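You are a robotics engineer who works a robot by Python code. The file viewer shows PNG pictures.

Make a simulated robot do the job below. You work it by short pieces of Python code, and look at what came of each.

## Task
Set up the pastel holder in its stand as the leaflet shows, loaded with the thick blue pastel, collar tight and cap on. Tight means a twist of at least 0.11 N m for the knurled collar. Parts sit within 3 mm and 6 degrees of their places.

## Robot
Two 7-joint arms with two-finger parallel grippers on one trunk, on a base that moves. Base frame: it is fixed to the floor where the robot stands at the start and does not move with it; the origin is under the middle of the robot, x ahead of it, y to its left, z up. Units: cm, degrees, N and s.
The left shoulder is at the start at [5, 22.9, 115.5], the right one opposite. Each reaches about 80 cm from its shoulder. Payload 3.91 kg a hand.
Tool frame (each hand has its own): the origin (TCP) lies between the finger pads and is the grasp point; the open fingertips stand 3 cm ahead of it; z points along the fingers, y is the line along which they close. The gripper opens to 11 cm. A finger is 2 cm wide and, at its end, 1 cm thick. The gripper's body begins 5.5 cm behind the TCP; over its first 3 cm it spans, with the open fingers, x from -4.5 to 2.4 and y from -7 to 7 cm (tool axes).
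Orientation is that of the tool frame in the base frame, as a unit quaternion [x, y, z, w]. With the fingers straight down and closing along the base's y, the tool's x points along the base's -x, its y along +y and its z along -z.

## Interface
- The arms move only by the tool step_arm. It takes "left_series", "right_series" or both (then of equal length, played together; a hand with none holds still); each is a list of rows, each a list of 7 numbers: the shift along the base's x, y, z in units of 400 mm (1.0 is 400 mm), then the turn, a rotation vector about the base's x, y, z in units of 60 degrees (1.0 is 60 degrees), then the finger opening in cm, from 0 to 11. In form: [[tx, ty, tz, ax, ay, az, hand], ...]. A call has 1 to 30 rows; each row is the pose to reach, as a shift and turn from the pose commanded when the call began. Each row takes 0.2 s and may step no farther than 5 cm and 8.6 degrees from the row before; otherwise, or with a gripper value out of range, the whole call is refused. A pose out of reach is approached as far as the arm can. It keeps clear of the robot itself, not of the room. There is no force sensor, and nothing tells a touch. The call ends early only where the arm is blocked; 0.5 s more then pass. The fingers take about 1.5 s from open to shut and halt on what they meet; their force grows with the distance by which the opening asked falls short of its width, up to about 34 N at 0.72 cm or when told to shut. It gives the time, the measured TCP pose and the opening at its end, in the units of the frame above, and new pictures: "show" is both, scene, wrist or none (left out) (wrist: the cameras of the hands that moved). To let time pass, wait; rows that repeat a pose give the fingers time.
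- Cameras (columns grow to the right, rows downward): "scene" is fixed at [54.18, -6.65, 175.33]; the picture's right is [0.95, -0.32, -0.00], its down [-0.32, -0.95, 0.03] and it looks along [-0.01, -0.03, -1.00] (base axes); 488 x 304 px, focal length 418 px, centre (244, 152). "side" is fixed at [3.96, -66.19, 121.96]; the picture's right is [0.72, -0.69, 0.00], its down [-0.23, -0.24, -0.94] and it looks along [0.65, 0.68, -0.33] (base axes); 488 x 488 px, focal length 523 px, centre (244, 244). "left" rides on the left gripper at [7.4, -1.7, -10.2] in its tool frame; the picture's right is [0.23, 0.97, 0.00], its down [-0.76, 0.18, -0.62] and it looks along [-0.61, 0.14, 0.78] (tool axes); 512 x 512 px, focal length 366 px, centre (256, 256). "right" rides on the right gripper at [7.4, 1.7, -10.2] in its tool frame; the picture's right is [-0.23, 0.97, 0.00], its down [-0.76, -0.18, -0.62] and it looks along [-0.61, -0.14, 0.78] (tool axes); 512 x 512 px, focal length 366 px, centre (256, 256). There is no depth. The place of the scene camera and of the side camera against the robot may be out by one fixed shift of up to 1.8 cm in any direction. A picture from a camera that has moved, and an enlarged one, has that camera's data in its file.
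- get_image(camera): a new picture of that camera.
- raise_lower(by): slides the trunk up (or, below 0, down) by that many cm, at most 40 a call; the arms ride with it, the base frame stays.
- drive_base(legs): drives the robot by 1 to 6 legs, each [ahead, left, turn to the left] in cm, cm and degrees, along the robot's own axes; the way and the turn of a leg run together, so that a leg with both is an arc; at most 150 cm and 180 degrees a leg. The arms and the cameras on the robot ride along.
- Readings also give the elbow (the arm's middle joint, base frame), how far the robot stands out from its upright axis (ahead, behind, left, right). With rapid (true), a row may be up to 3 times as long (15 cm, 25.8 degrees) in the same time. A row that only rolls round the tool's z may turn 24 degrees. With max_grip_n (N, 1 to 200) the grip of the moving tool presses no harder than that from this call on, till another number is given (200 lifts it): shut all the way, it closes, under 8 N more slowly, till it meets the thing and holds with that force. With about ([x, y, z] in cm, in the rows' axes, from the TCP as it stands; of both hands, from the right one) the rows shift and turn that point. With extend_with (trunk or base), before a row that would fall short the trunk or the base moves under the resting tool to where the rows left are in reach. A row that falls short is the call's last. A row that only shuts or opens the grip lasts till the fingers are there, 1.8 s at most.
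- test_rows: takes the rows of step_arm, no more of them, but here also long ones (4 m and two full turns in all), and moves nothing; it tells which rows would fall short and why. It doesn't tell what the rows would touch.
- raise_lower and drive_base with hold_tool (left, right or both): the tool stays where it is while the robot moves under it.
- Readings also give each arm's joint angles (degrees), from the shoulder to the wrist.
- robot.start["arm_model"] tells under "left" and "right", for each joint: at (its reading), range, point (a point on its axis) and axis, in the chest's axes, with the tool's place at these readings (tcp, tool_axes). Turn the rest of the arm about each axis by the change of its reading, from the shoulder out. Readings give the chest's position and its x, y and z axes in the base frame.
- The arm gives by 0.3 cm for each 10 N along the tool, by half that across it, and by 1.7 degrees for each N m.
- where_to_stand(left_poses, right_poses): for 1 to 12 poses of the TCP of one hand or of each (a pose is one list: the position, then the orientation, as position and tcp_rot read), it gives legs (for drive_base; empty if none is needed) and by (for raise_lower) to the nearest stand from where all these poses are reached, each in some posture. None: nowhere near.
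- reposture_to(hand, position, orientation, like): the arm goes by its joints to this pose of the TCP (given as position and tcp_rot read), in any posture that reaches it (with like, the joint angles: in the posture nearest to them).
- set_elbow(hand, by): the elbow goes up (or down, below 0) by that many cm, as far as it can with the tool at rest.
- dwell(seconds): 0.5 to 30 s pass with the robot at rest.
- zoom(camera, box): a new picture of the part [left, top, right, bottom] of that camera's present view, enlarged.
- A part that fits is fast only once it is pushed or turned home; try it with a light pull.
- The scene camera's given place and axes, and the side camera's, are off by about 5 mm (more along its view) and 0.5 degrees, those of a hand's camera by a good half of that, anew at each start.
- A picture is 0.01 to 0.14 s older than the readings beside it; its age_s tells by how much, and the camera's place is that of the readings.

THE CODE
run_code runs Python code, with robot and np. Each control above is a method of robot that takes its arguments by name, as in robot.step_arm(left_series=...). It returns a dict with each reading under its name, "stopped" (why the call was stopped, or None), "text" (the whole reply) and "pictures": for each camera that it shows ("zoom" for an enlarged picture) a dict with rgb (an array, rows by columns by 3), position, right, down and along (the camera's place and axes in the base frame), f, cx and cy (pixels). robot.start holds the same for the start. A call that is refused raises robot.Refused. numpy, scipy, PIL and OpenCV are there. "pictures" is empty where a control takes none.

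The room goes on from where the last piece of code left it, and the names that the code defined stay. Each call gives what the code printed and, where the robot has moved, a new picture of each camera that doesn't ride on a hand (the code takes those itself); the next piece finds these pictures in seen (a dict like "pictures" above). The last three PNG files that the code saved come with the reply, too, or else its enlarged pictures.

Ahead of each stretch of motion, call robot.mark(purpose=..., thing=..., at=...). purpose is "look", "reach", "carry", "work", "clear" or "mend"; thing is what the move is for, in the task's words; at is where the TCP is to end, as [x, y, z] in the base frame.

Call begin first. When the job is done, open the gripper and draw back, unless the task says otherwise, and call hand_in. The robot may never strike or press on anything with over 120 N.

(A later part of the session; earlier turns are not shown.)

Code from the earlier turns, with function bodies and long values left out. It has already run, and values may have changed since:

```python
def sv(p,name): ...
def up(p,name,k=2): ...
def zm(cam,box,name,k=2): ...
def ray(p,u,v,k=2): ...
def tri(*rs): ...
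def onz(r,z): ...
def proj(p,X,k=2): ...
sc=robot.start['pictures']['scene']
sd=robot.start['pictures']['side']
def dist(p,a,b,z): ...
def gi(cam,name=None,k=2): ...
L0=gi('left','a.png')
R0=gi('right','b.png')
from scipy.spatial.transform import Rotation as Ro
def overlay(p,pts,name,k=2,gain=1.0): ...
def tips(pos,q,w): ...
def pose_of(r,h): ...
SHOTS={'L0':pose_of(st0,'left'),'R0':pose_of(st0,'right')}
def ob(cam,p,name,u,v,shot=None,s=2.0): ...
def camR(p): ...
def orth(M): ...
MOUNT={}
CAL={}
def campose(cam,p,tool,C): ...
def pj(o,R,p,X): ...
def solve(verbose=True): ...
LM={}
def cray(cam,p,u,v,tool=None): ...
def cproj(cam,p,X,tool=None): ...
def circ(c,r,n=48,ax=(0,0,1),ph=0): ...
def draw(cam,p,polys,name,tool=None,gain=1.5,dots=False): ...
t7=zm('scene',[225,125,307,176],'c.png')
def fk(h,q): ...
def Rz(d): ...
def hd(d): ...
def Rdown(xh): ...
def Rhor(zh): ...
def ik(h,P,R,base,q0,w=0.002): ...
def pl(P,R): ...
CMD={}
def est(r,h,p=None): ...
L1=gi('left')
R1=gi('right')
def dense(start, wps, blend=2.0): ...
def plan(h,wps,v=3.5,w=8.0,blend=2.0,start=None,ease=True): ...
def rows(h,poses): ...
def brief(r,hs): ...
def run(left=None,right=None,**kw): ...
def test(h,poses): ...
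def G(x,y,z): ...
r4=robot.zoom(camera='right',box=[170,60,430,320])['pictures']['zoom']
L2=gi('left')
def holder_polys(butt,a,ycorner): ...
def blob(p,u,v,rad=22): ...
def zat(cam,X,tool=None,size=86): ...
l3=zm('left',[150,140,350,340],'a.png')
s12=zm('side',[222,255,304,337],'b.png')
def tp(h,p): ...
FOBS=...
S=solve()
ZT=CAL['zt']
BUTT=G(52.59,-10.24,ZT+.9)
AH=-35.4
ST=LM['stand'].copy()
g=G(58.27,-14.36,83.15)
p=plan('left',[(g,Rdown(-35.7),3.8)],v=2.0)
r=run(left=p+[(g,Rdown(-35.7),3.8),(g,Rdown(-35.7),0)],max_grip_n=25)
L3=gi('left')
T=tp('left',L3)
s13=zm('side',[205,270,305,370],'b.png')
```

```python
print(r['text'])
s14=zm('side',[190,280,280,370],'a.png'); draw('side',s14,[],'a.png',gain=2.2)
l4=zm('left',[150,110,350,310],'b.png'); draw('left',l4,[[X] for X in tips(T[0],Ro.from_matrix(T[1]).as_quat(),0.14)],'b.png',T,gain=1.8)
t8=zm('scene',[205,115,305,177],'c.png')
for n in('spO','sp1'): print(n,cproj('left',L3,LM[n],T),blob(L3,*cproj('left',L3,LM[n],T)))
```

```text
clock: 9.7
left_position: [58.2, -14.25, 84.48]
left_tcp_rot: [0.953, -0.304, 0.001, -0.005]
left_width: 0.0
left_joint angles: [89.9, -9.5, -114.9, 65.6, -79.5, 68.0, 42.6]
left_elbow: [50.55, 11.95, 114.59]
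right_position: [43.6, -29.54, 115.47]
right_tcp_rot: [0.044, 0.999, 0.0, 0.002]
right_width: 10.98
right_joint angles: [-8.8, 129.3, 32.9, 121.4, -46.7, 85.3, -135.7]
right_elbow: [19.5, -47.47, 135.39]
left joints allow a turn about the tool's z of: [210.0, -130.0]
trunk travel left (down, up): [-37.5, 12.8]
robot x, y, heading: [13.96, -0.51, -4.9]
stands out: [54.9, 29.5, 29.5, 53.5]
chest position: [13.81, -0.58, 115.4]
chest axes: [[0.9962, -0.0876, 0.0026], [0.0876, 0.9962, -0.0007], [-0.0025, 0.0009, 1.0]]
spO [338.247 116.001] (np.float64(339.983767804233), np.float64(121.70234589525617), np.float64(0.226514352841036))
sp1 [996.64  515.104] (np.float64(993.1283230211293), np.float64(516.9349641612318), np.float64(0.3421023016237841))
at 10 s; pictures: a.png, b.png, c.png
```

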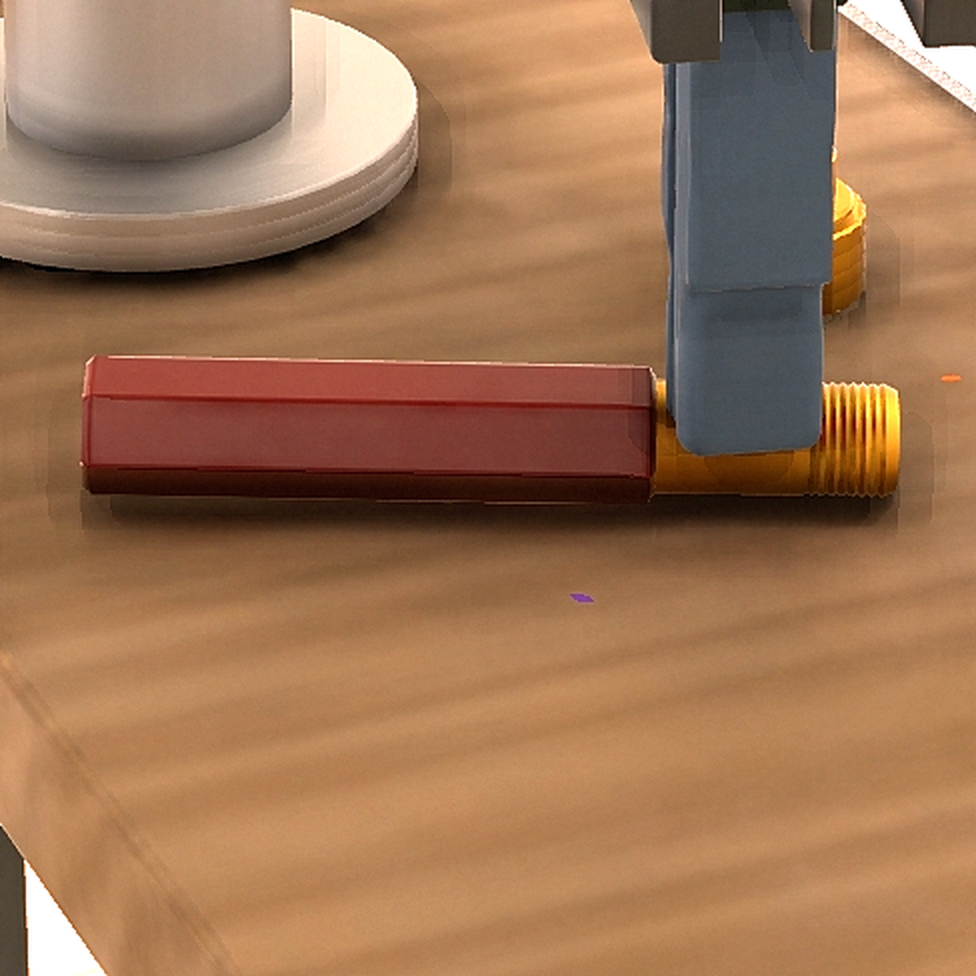

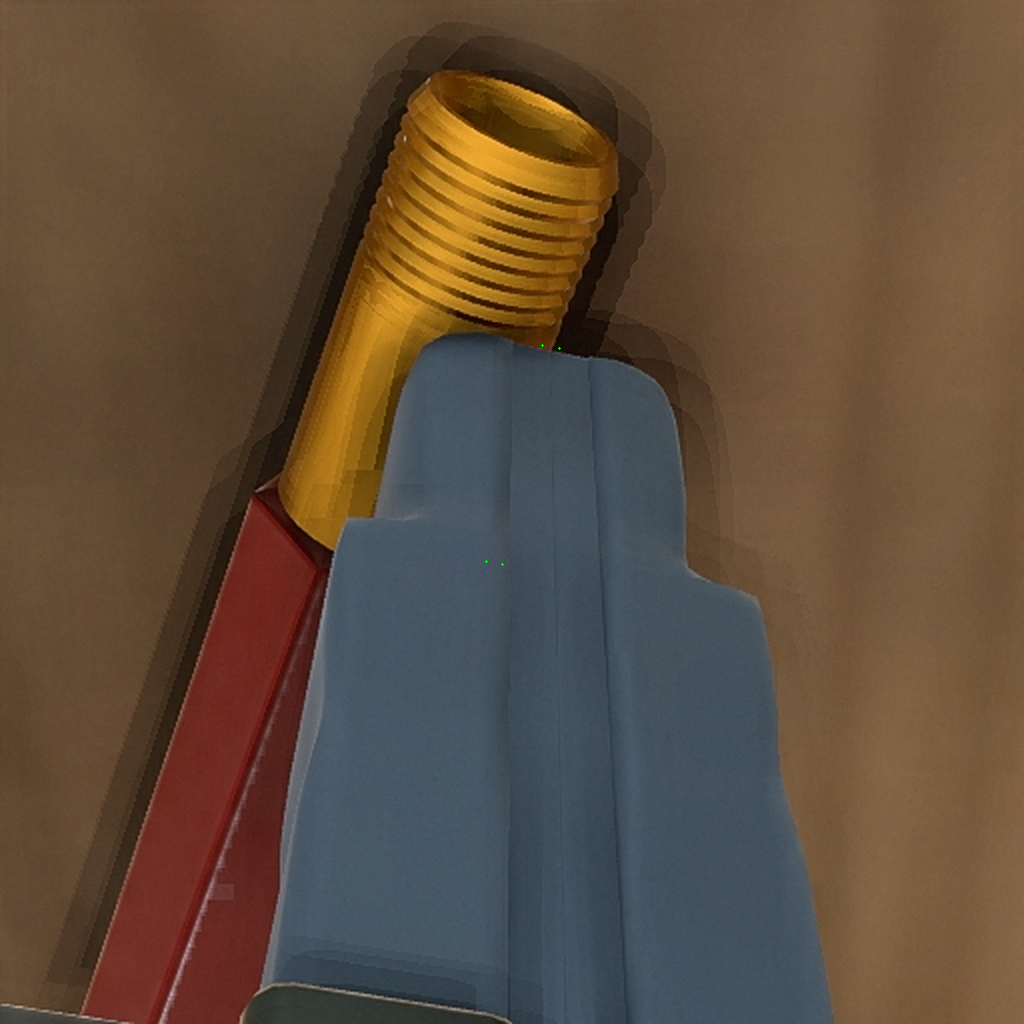

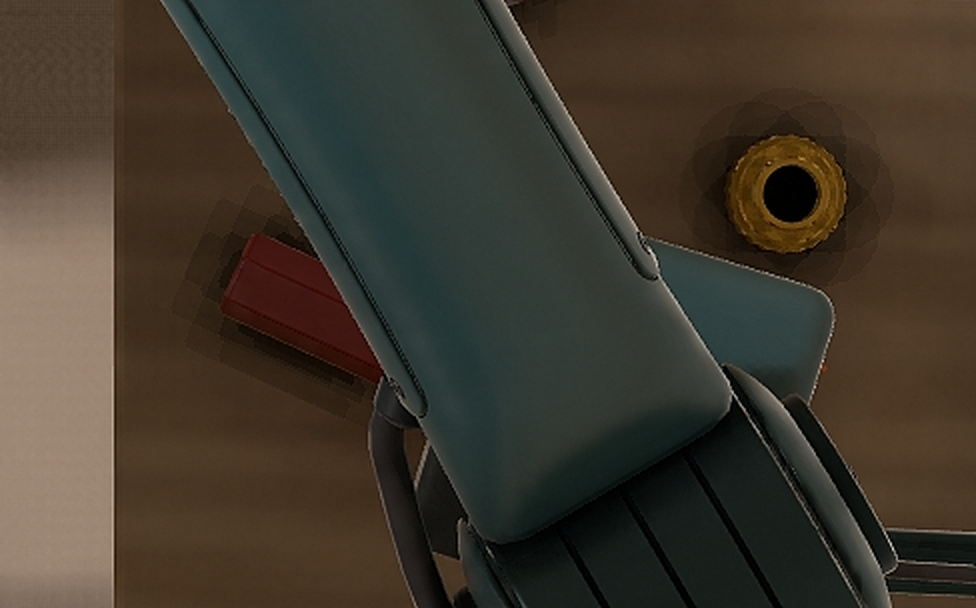

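```python
print(np.array(rows('left',p))[:, :3]*40+g, [x[2] for x in p])
bb=(onz(cray('scene',t8,254,234),ZT+1.2)+onz(cray('scene',t8,222,308),ZT+1.2))/2
tt=onz(cray('left',l4,522,122,T),ZT+.84); a=(tt-bb); ang=np.degrees(np.arctan2(a[1],a[0])); print(bb,tt,np.linalg.norm(a),ang)
gg=bb+6.0*hd(ang)
robot.mark(purpose='mend',thing='pastel holder',at=[float(gg[0]),float(gg[1]),86.5])
R_=CMD['left'][1]
seq=[(G(58.27,-14.33,z),R_,0) for z in (83.8,84.4,85.0,85.8)]
seq+=plan('left',[(G(gg[0]-.1,gg[1],86.8),Rdown(ang-.3),5.0)],v=1.5,start=list(seq[-1]))
r=run(left=seq)
L4=gi('left'); T=tp('left',L4); print(T[0],Ro.from_matrix(T[1]@CMD['left'][1].T).as_rotvec(degrees=True))
draw('left',L4,[[LM[n]] for n in LM],'a.png',T)
s15=zm('side',[190,275,285,370],'b.png'); draw('side',s15,[],'b.png',gain=2)
```

```text
[[ 58.269 -14.533  87.713]
 [ 58.269 -14.473  86.14 ]
 [ 58.27  -14.414  84.566]
 [ 58.27  -14.378  83.622]
 [ 58.27  -14.36   83.15 ]] [np.float64(4.48235294117647), np.float64(4.247058823529412), np.float64(4.011764705882354), np.float64(3.870588235294117), np.float64(3.8)]
[51.825 -6.964 81.021] [ 60.501 -15.158  80.661] 11.939984826258843 -43.36602252343542
left pos [ 56.   -11.13  86.74] cmd [ 56.087 -11.083  86.8  ] rot err [-0.17   0.192 -0.022] w 5.02 q [94.8, -1.9, -114.8, 80.6, -80.5, 66.3, 40.9] elbow [51.36, 16.05, 117.36]
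t 11.9 chest [13.94, -0.54, 115.87] stopped None
[ 55.959 -11.163  86.837] [-0.197  0.09  -0.019]
at 12 s; pictures: scene, side, a.png, b.png
```

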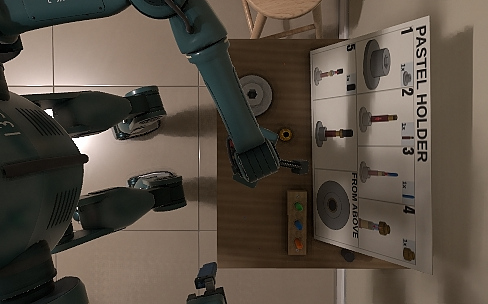

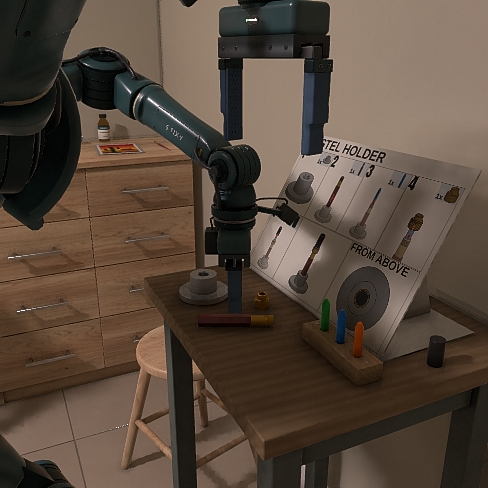

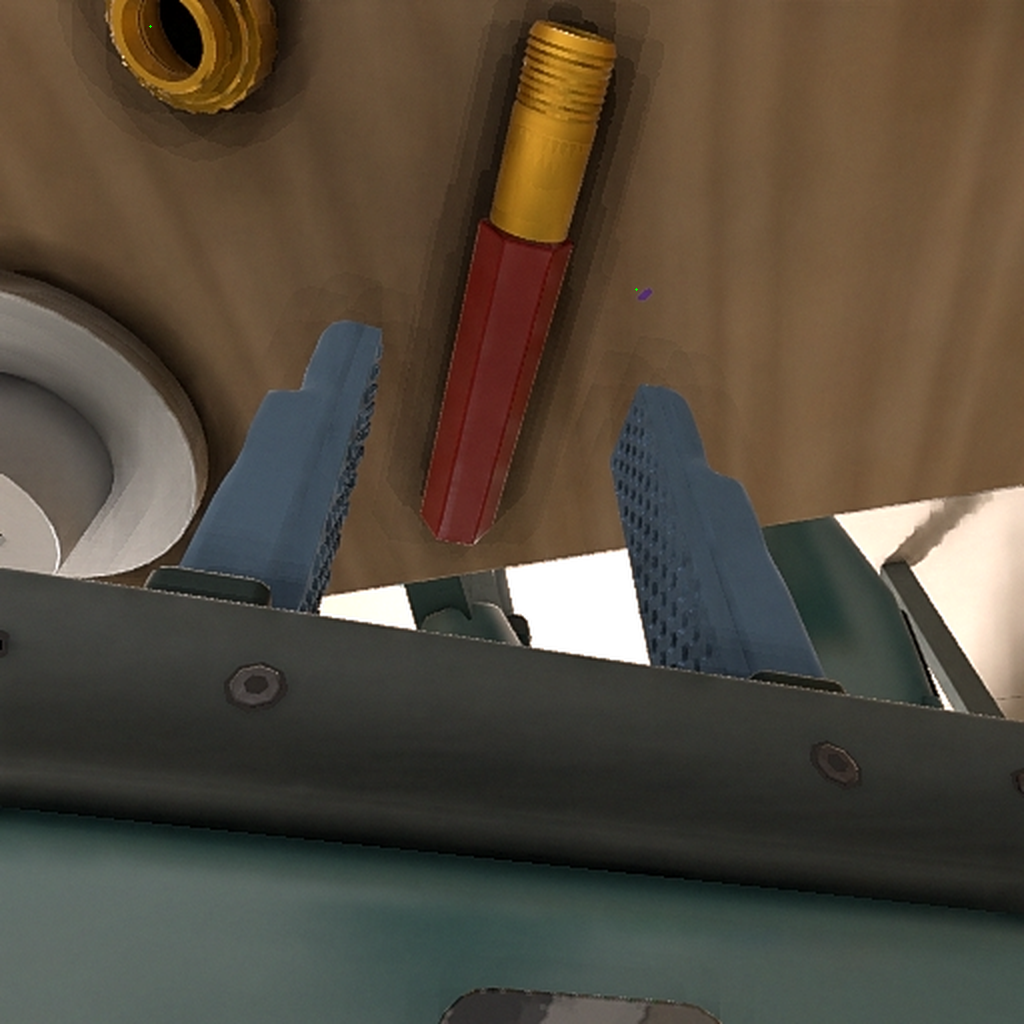

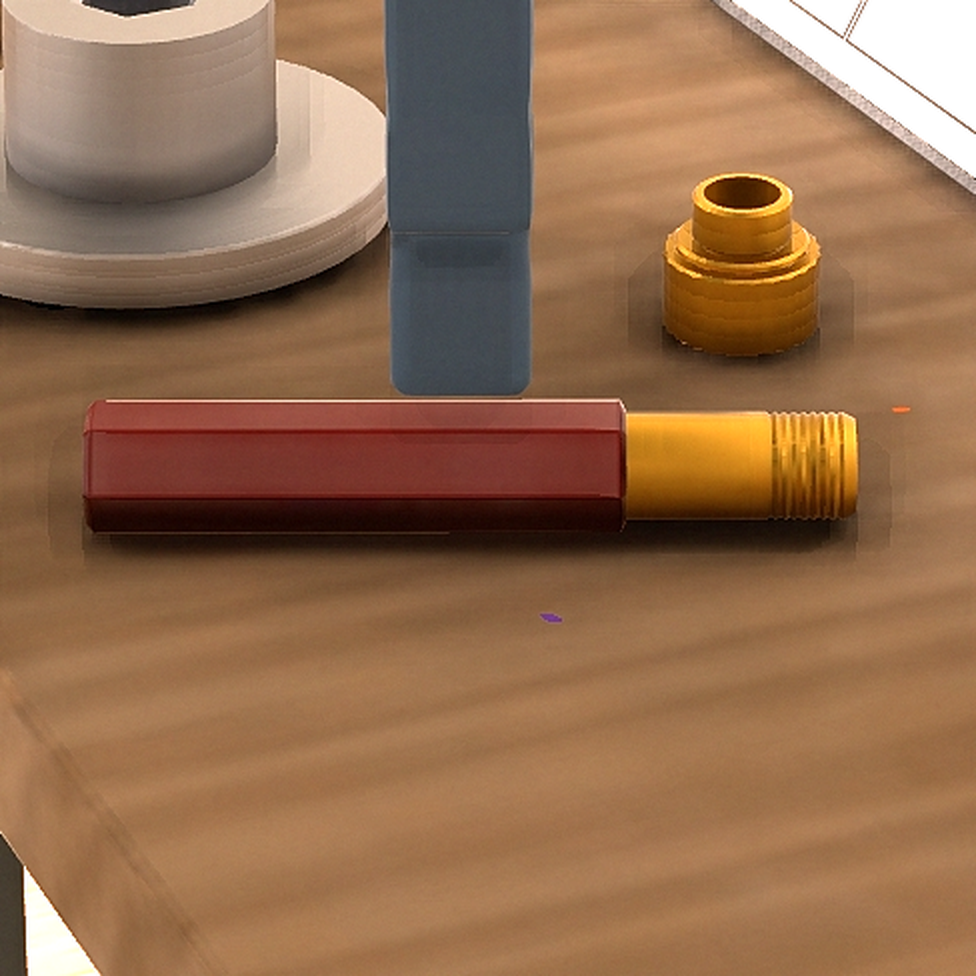

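```python
def tpa(h,p,r):
    a=tp(h,p); b=pose_of(r,h); return (a[0]+b[0])/2,a[1]
T=tpa('left',L4,r)
pts=[onz(cray('left',L4,u,v,T),ZT+.9) for u,v in [(421,515),(494,527),(479,226),(573,245)]]
print(pts)
b_=(pts[0]+pts[1])/2; e_=(pts[2]+pts[3])/2; ang=np.degrees(np.arctan2(*(e_-b_)[1::-1])); print(ang,np.linalg.norm(e_-b_),T[1].T@(b_-T[0]),T[1].T@(e_-T[0]))
print('speck',onz(cray('left',L4,*blob(L4,644,294)[:2],T),ZT),LM['spP'])
print('side',[onz(cray('side',s15,u,v),ZT+.9) for u,v in [(85,497),(622,496)]],[onz(cray('side',s15,u,v),ZT+1.8) for u,v in [(88,431),(622,430)]])
```

```text
[array([52.46 , -6.361, 80.721]), array([51.023, -7.897, 80.721]), array([ 58.372, -11.983,  80.721]), array([ 56.982, -13.535,  80.721])]
-43.485916399732794 8.18074851917833 [-5.847  0.     6.06 ] [ 2.334 -0.028  6.07 ]
speck [ 54.731 -14.406  79.821] [ 54.933 -14.298  79.834]
side [array([51.278, -7.534, 80.721]), array([ 57.329, -13.394,  80.721])] [array([51.646, -7.206, 81.621]), array([ 57.673, -13.043,  81.621])]
at 12 s; pictures: none, as the robot has not moved
```

```python
P0,R_,_=CMD['left']; g=P0+0.4*hd(-43.6); g[2]=83.1
robot.mark(purpose='reach',thing='pastel holder',at=list(map(float,g)))
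r=run(left=plan('left',[(g,R_,5.0)],v=1.5))
L5=gi('left'); T=tpa('left',L5,r); print(tp('left',L5)[0],Ro.from_matrix(T[1]@R_.T).as_rotvec(degrees=True))
draw('left',L5,[[LM[n]] for n in LM],'a.png',T)
s16=zm('side',[190,275,285,370],'b.png'); draw('side',s16,[[X] for X in tips(T[0],Ro.from_matrix(T[1]).as_quat(),7.0)],'b.png',gain=2)
```

```text
left pos [ 56.33 -11.38  83.19] cmd [ 56.376 -11.359  83.1  ] rot err [-0.17   0.192 -0.022] w 5.02 q [90.4, -3.8, -117.0, 76.4, -82.6, 63.9, 39.7] elbow [51.33, 15.43, 115.11]
t 13.2 chest [13.94, -0.55, 115.87] stopped None
[ 56.392 -11.247  83.124] [-0.188  0.143 -0.062]
at 13 s; pictures: scene, side, a.png, b.png
```

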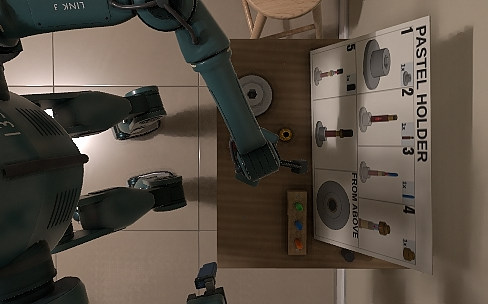

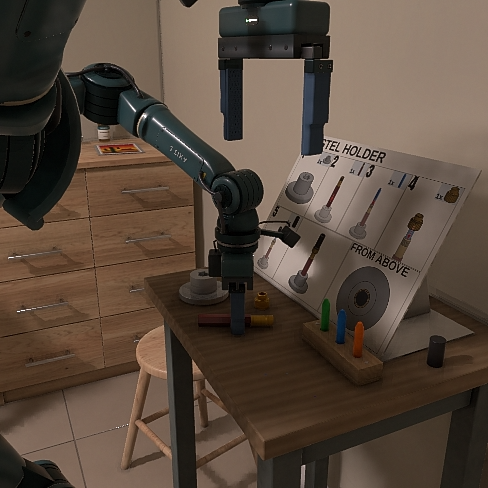

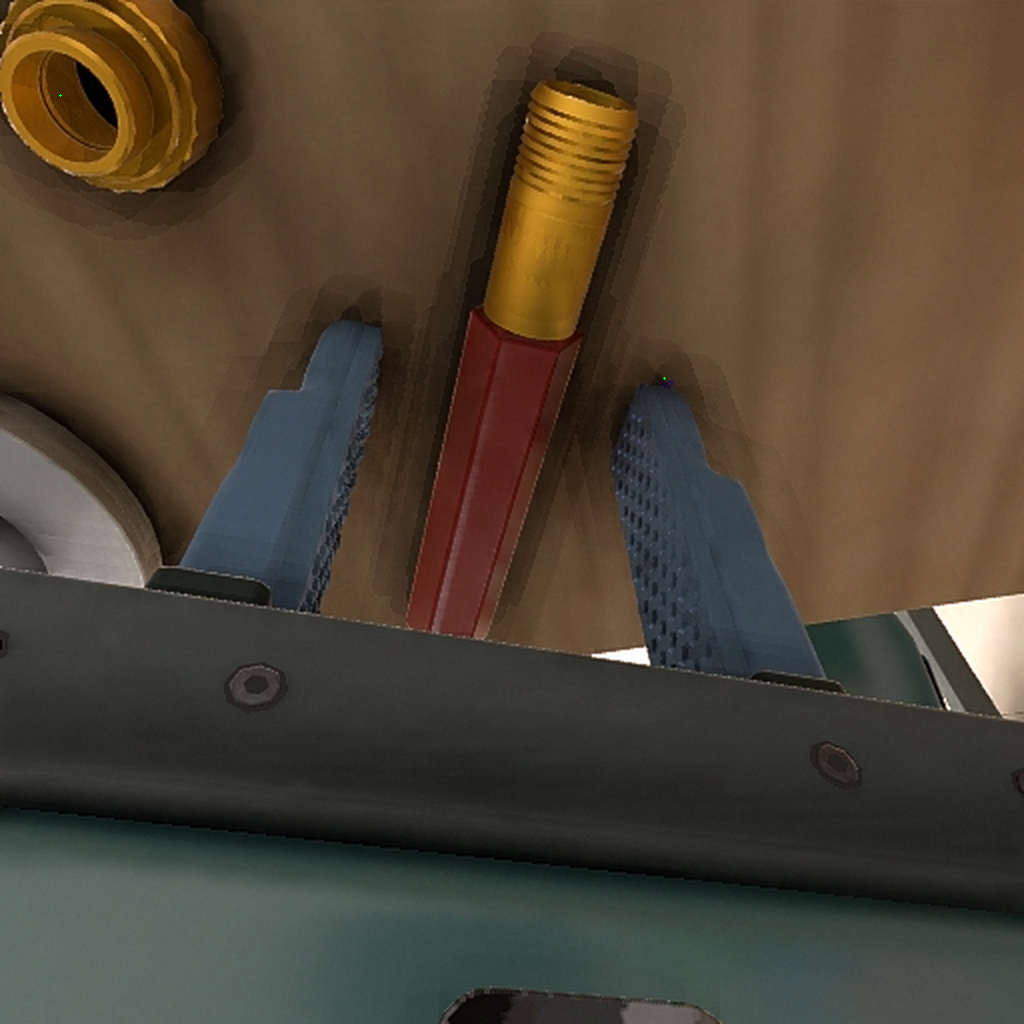

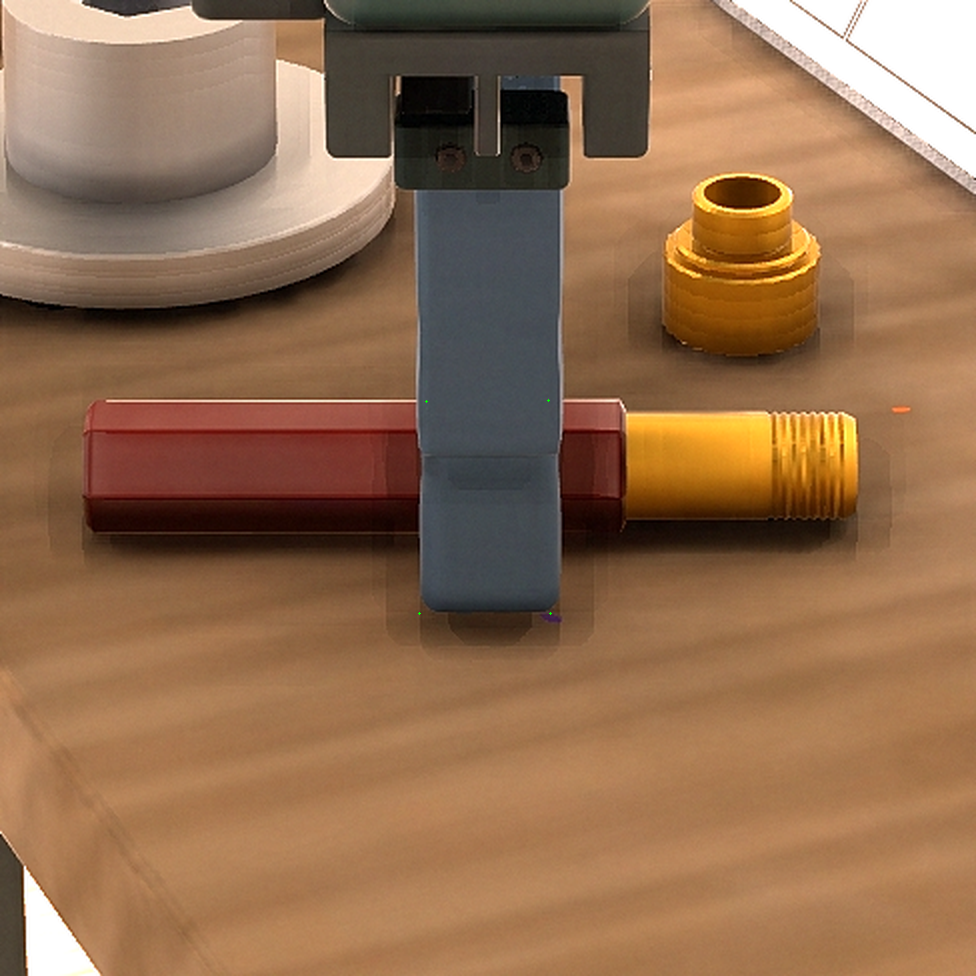

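```python
r=run(left=[(g,R_,2.6),(g,R_,1.75),(g,R_,1.75)])
L6=gi('left'); T=tpa('left',L6,r); print(tp('left',L6)[0],Ro.from_matrix(T[1]@R_.T).as_rotvec(degrees=True))
l6=zm('left',[130,20,400,290],'a.png')
s17=zm('side',[190,275,285,370],'b.png'); draw('side',s17,[],'b.png',gain=2)
```

```text
left pos [ 56.38 -11.35  83.2 ] cmd [ 56.376 -11.359  83.1  ] rot err [-0.17   0.192  0.084] w 1.99 q [90.4, -3.7, -117.0, 76.3, -82.6, 63.9, 39.7] elbow [51.33, 15.43, 115.11]
t 14.8 chest [13.94, -0.54, 115.87] stopped None
[ 56.434 -11.22   83.131] [-0.194  0.121 -0.041]
at 15 s; pictures: scene, side, a.png, b.png
```

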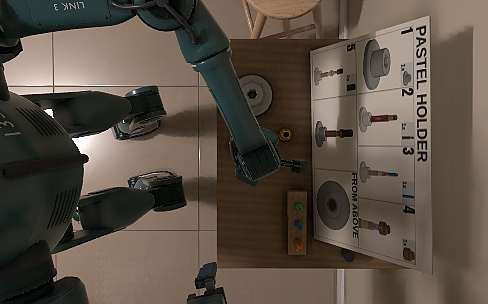

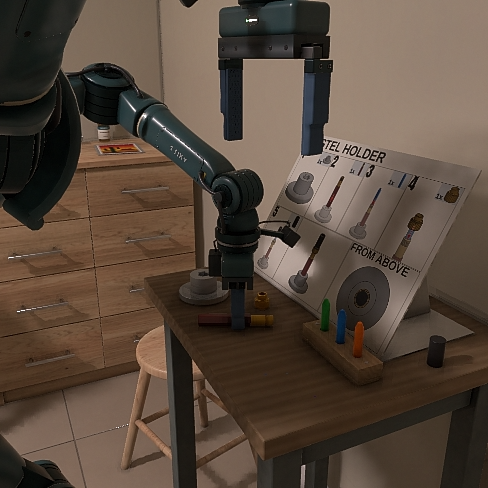

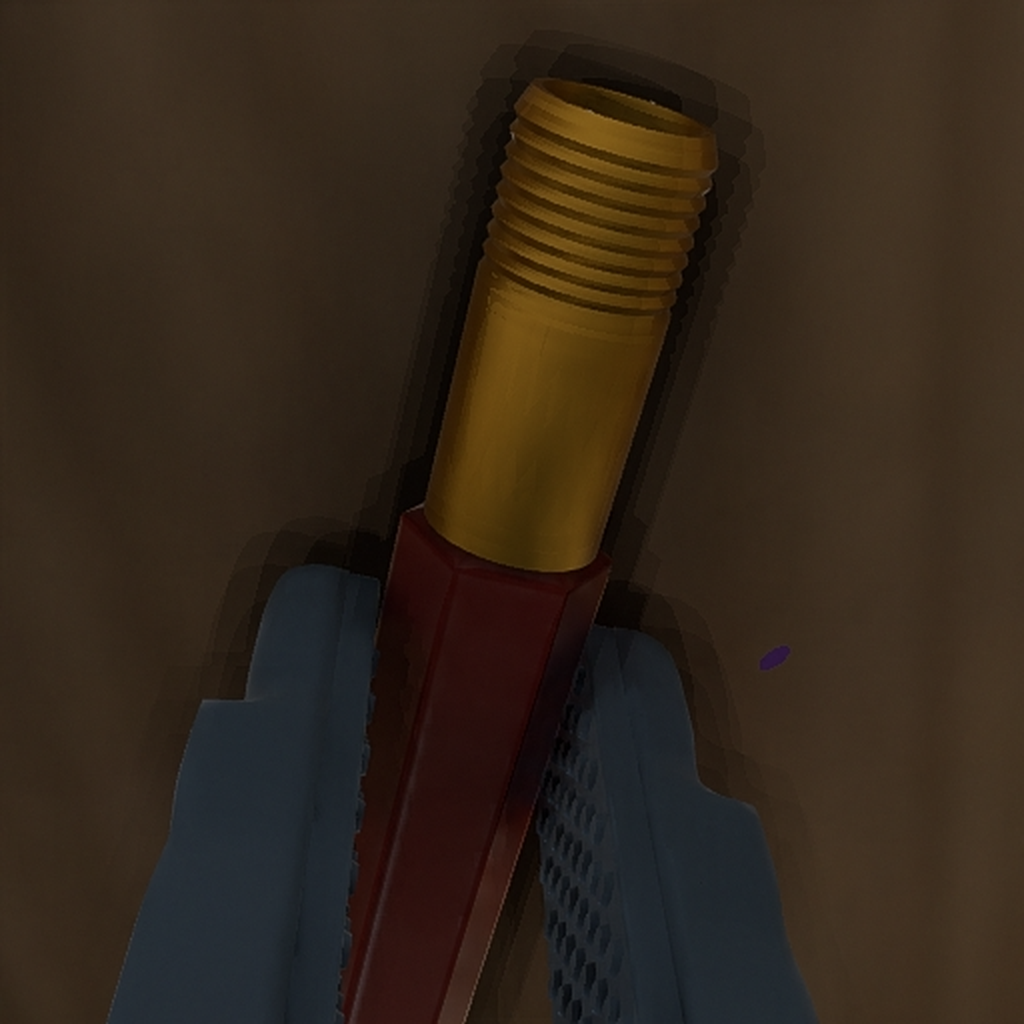

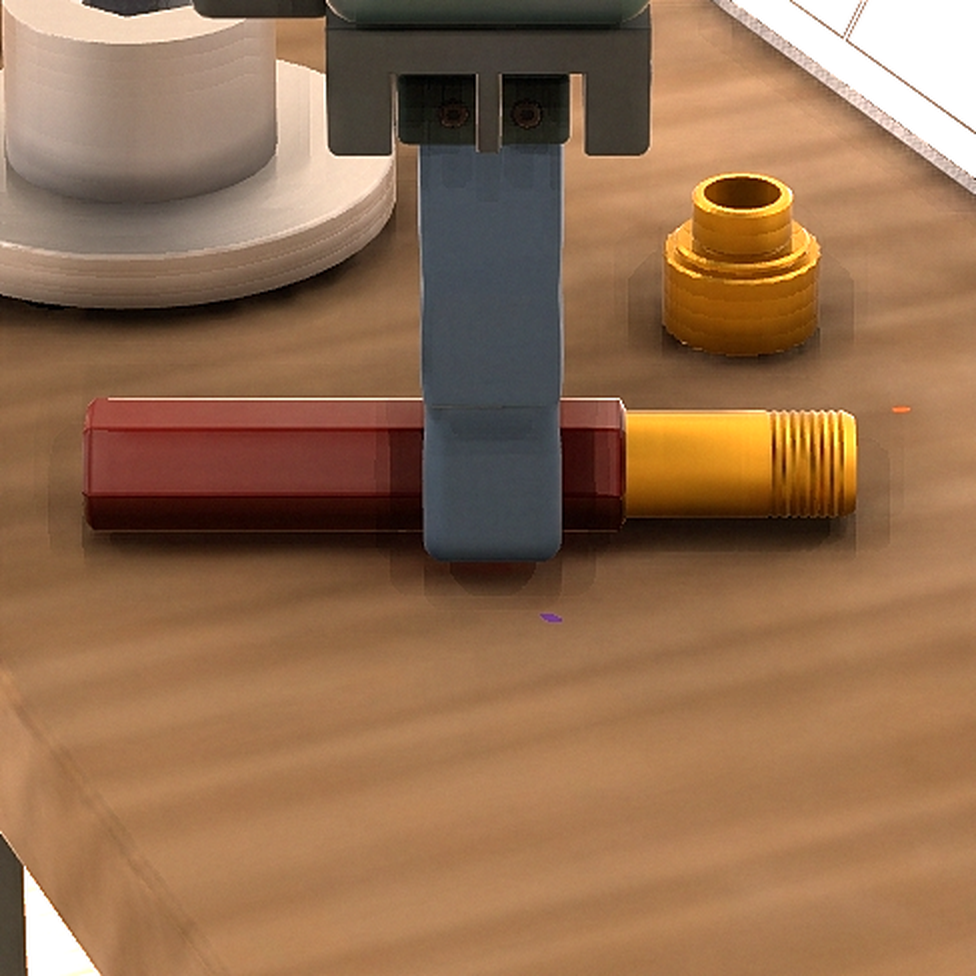

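```python
HB=G(-6.3,0,2.42)  # holder butt in the tool frame
HH=-48.7; Rh=Rhor(HH); WL=1.75
tgt=G(*ST[:2],85.1)-Rh@HB
p=plan('left',[(g+G(0,0,4),R_,WL),(tgt+G(0,0,1.8),Rh,WL),(tgt,Rh,WL)],v=3.0,w=7.0,blend=1.5)
for P,R,w in p: print(P+R@HB,end=' ')
print(len(p)); test('left',p)
robot.mark(purpose='carry',thing='pastel holder',at=list(map(float,tgt-G(0,0,4))))
r=run(left=p)
L7=gi('left'); T=tpa('left',L7,r); print(tp('left',L7)[0],Ro.from_matrix(T[1]@Rh.T).as_rotvec(degrees=True))
def sock(c): return [circ(c,1.27,6,ph=np.radians(-18.7)),circ(c,2.38)]
hp=holder_polys(T[0]+T[1]@HB,T[1][:,0],T[1][:,1])
draw('left',L7,hp+sock(ST),'a.png',T)
s18=zat('side',ST+G(0,0,2)); draw('side',s18,hp+sock(ST),'b.png')
t9=zat('scene',ST+G(0,0,3),size=82); draw('scene',t9,hp+sock(ST),'c.png')
```

```text
[51.819 -7.009 82.171] [51.974 -6.644 84.529] [52.404 -5.772 84.311] [52.893 -4.963 84.105] [53.433 -4.212 83.961] [54.021 -3.515 83.885] [54.649 -2.864 83.888] [55.31  -2.254 83.974] [55.996 -1.676 84.151] [56.701 -1.122 84.423] [57.415 -0.585 84.791] [58.13  -0.056 85.259] [58.839  0.475 85.825] [59.532  1.015 86.489] [59.907  1.323 85.994] [59.908  1.323 85.1  ] 16
every row is in reach
left pos [58.24  3.2  91.38] cmd [58.311  3.141 91.4  ] rot err [-0.074  0.033 -0.007] w 1.98 q [3.7, 38.7, -36.9, 117.9, -164.0, 4.7, 16.7] elbow [25.66, 39.94, 90.73]
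t 18.9 chest [14.01, -0.61, 115.63] stopped None
[58.356  3.277 91.28 ] [-0.032  0.053 -0.142]
at 19 s; pictures: scene, side, a.png, b.png, c.png
```

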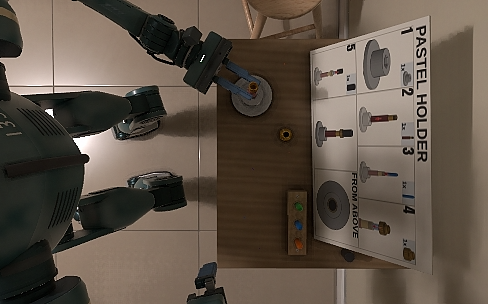

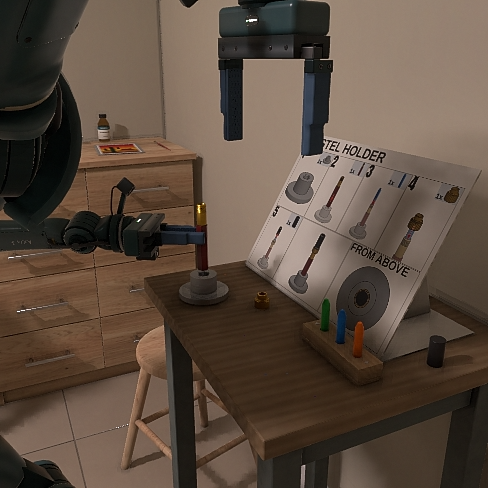

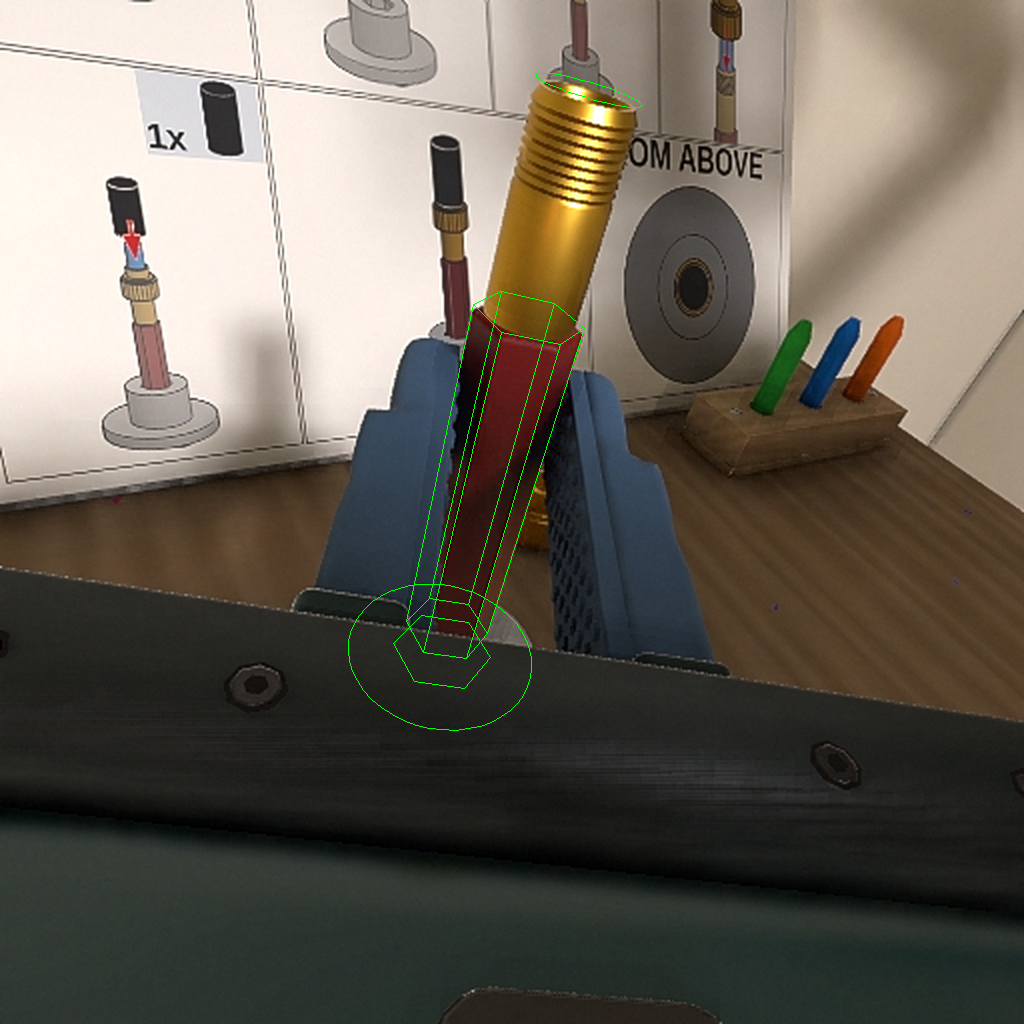

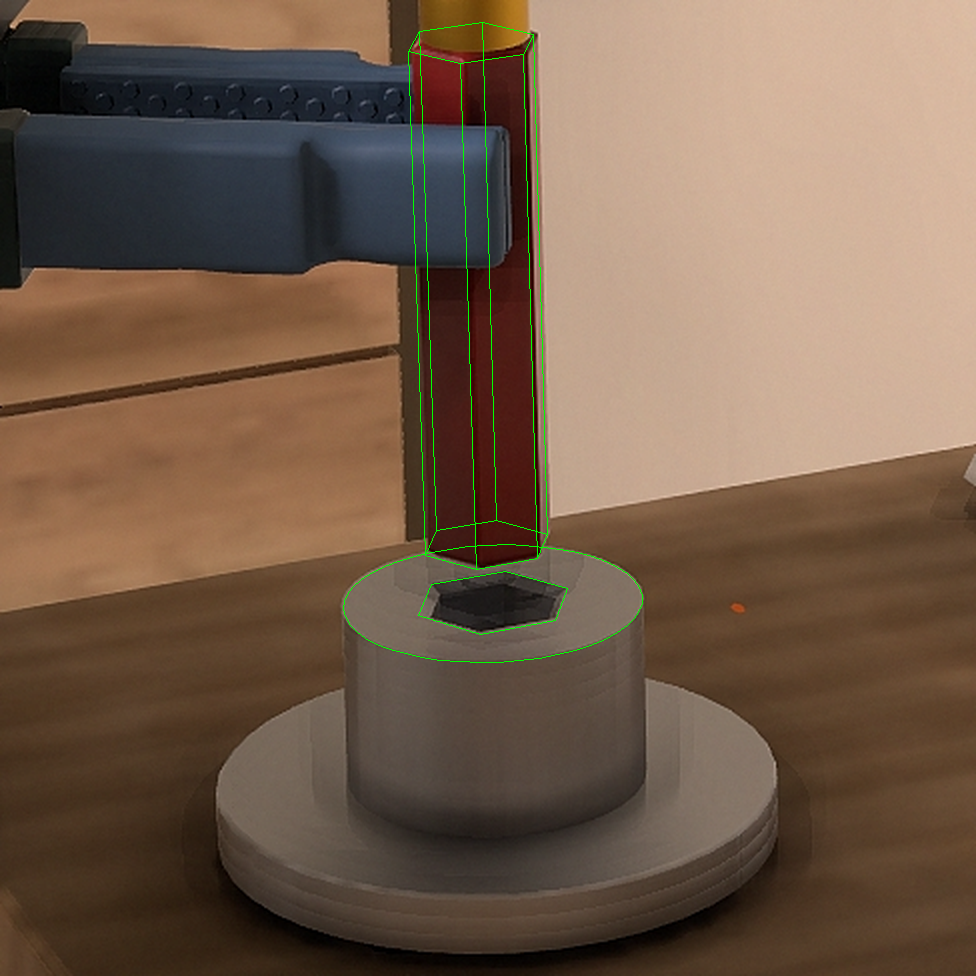

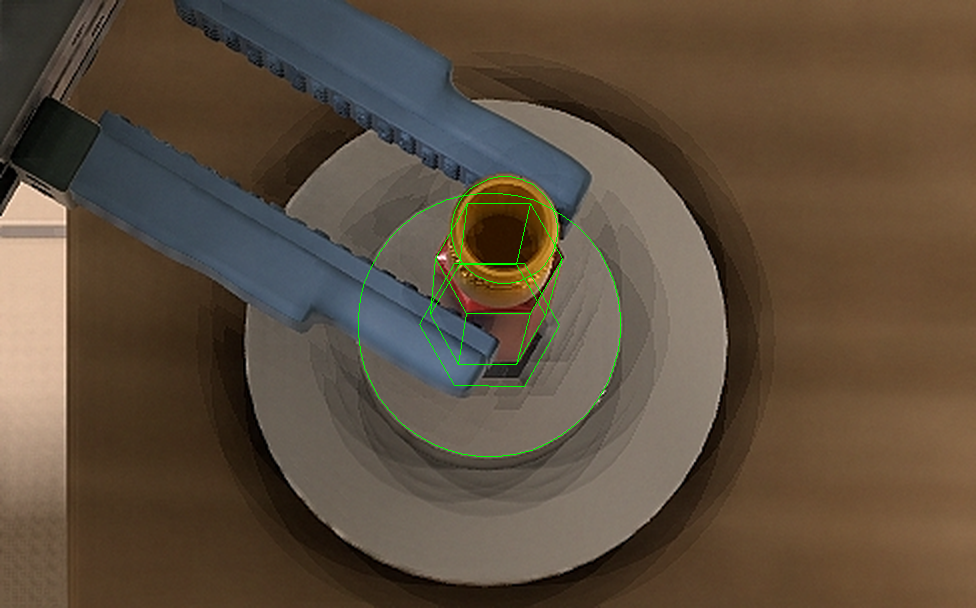

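```python
P0=CMD['left'][0]; a=P0+G(0,-0.06,-0.7); b=P0+G(0,-0.06,-3.92)
p=plan('left',[(a,Rh,WL),(b,Rh,WL)],v=0.6,blend=0.2); print(len(p)); test('left',p)
```

```text
9
every row is in reach
at 19 s; pictures: scene, side
```

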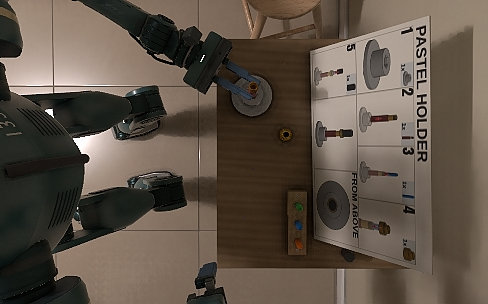

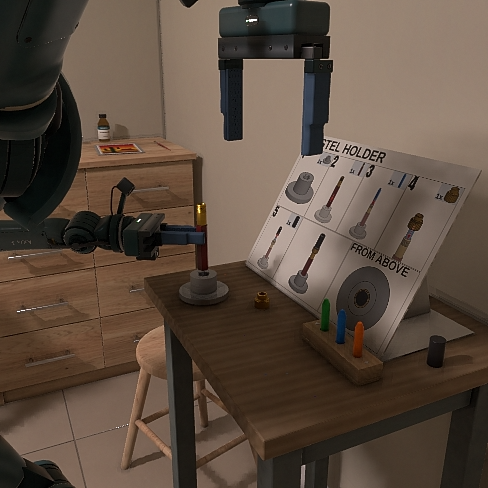

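```python
robot.mark(purpose='carry',thing='pastel holder',at=list(map(float,b)))
r=run(left=p)
L8=gi('left'); T=tpa('left',L8,r); print(tp('left',L8)[0],Ro.from_matrix(T[1]@Rh.T).as_rotvec(degrees=True))
hp=holder_polys(T[0]+T[1]@HB,T[1][:,0],T[1][:,1])
draw('left',L8,hp+sock(ST),'a.png',T)
s19=zat('side',ST+G(0,0,3),size=100); draw('side',s19,hp+sock(ST),'b.png')
t10=zat('scene',ST+G(0,0,3),size=82); draw('scene',t10,sock(ST),'c.png')
```

```text
left pos [58.2   2.91 87.71] cmd [58.311  3.081 87.48 ] rot err [-0.    -0.    -0.081] w 1.99 q [2.8, 37.3, -39.3, 111.5, -153.4, -1.7, 3.5] elbow [25.34, 39.24, 90.35]
t 21.0 chest [14.0, -0.6, 115.58] stopped None
[58.273  3.297 87.418] [-0.057 -0.097 -0.222]
at 21 s; pictures: scene, side, a.png, b.png, c.png
```

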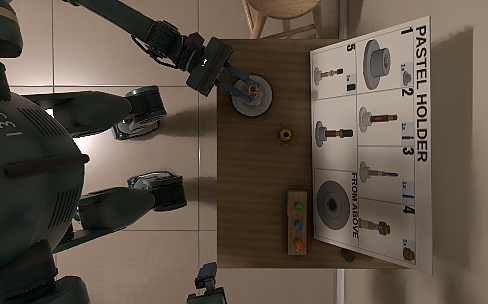

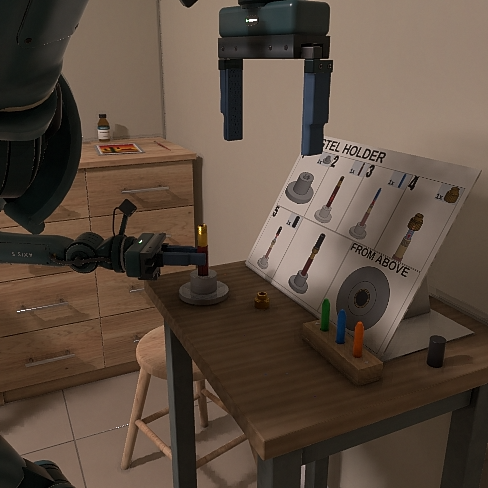

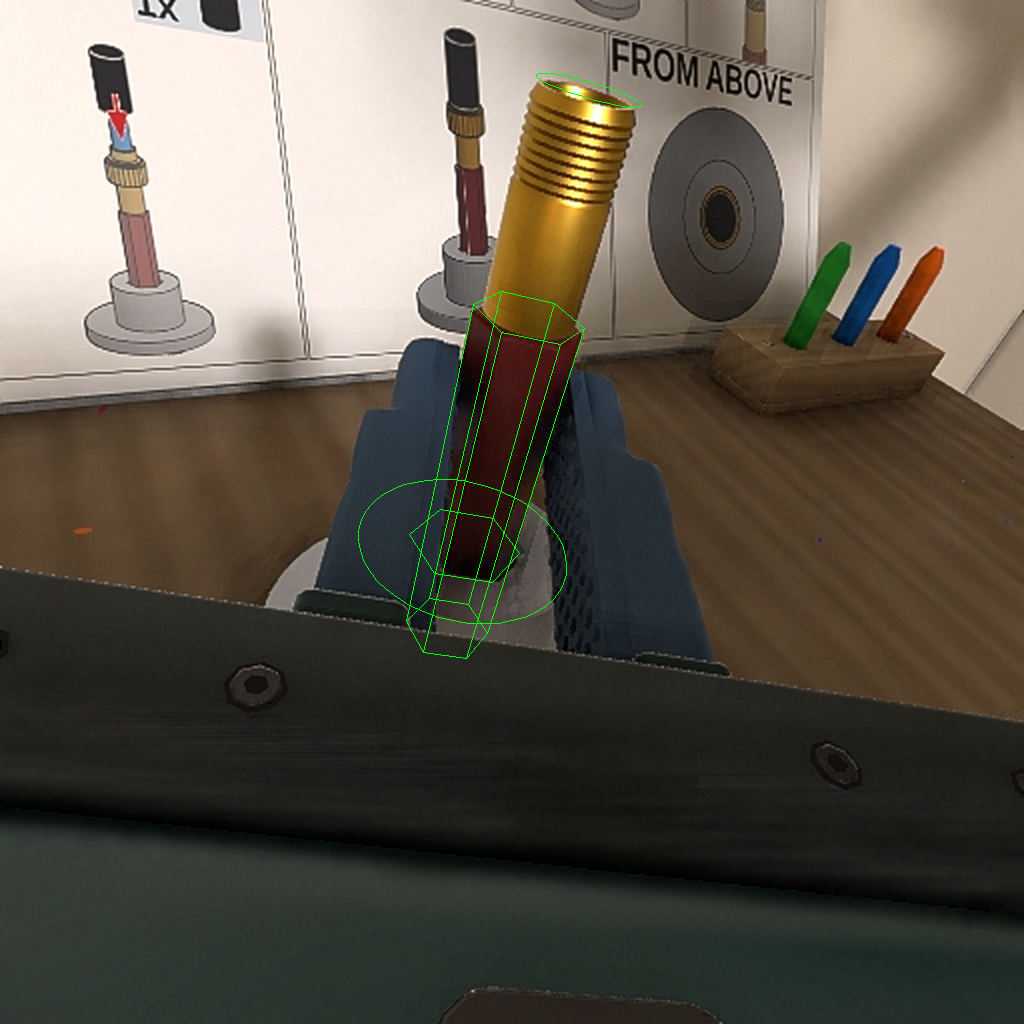

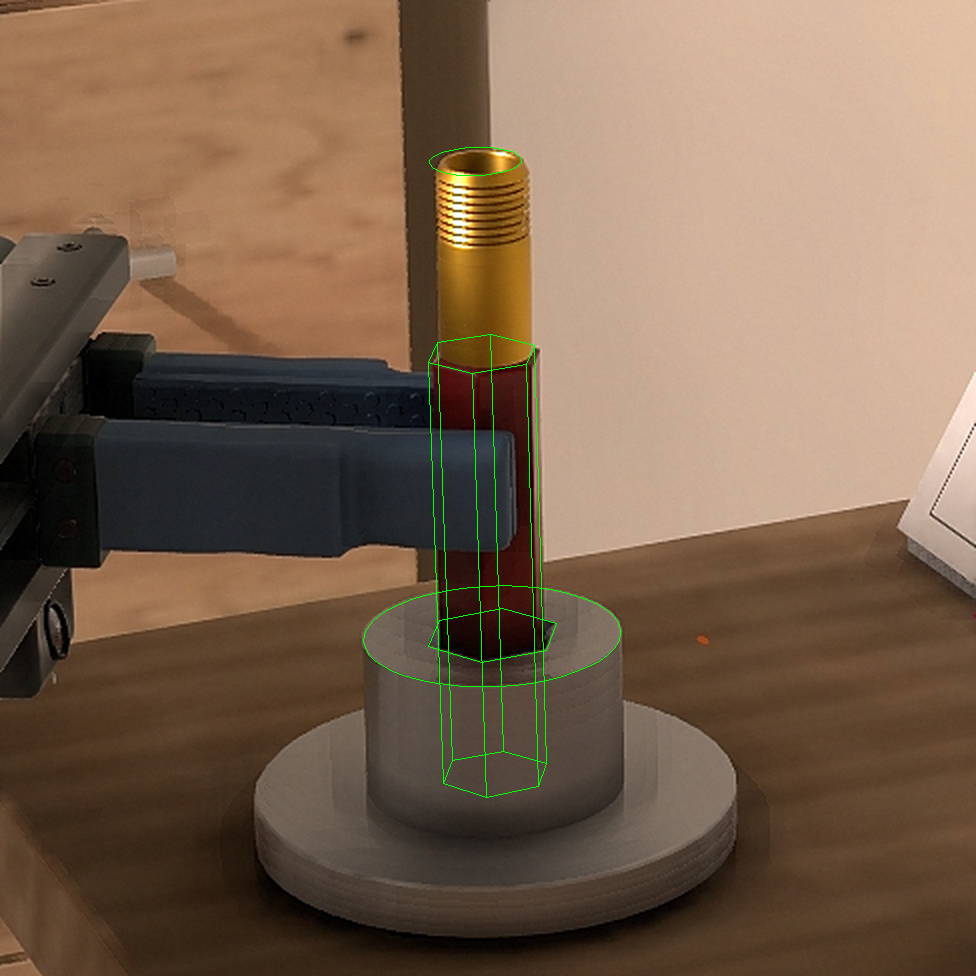

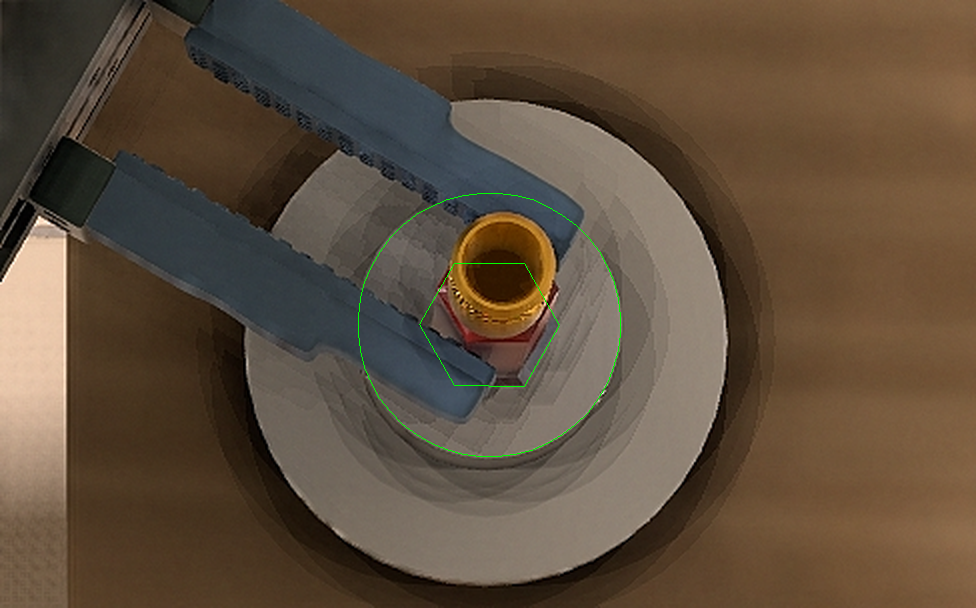

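```python
robot.mark(purpose='clear',thing='pastel holder',at=list(map(float,b)))
r=run(left=[(b,Rh,3.4)])
s20=zat('side',ST+G(0,0,3),size=100); draw('side',s20,hp+sock(ST),'a.png')
t11=zat('scene',ST+G(0,0,3),size=82); draw('scene',t11,sock(ST),'b.png')
L9=gi('left'); draw('left',L9,hp,'c.png',T)
```

```text
left pos [58.3   3.01 87.48] cmd [58.311  3.081 87.48 ] rot err [-0.148  0.067 -0.081] w 3.36 q [3.0, 37.2, -39.4, 111.3, -153.4, -1.9, 3.4] elbow [25.41, 38.79, 90.34]
t 21.5 chest [14.0, -0.61, 115.58] stopped None
at 22 s; pictures: scene, side, a.png, b.png, c.png
```

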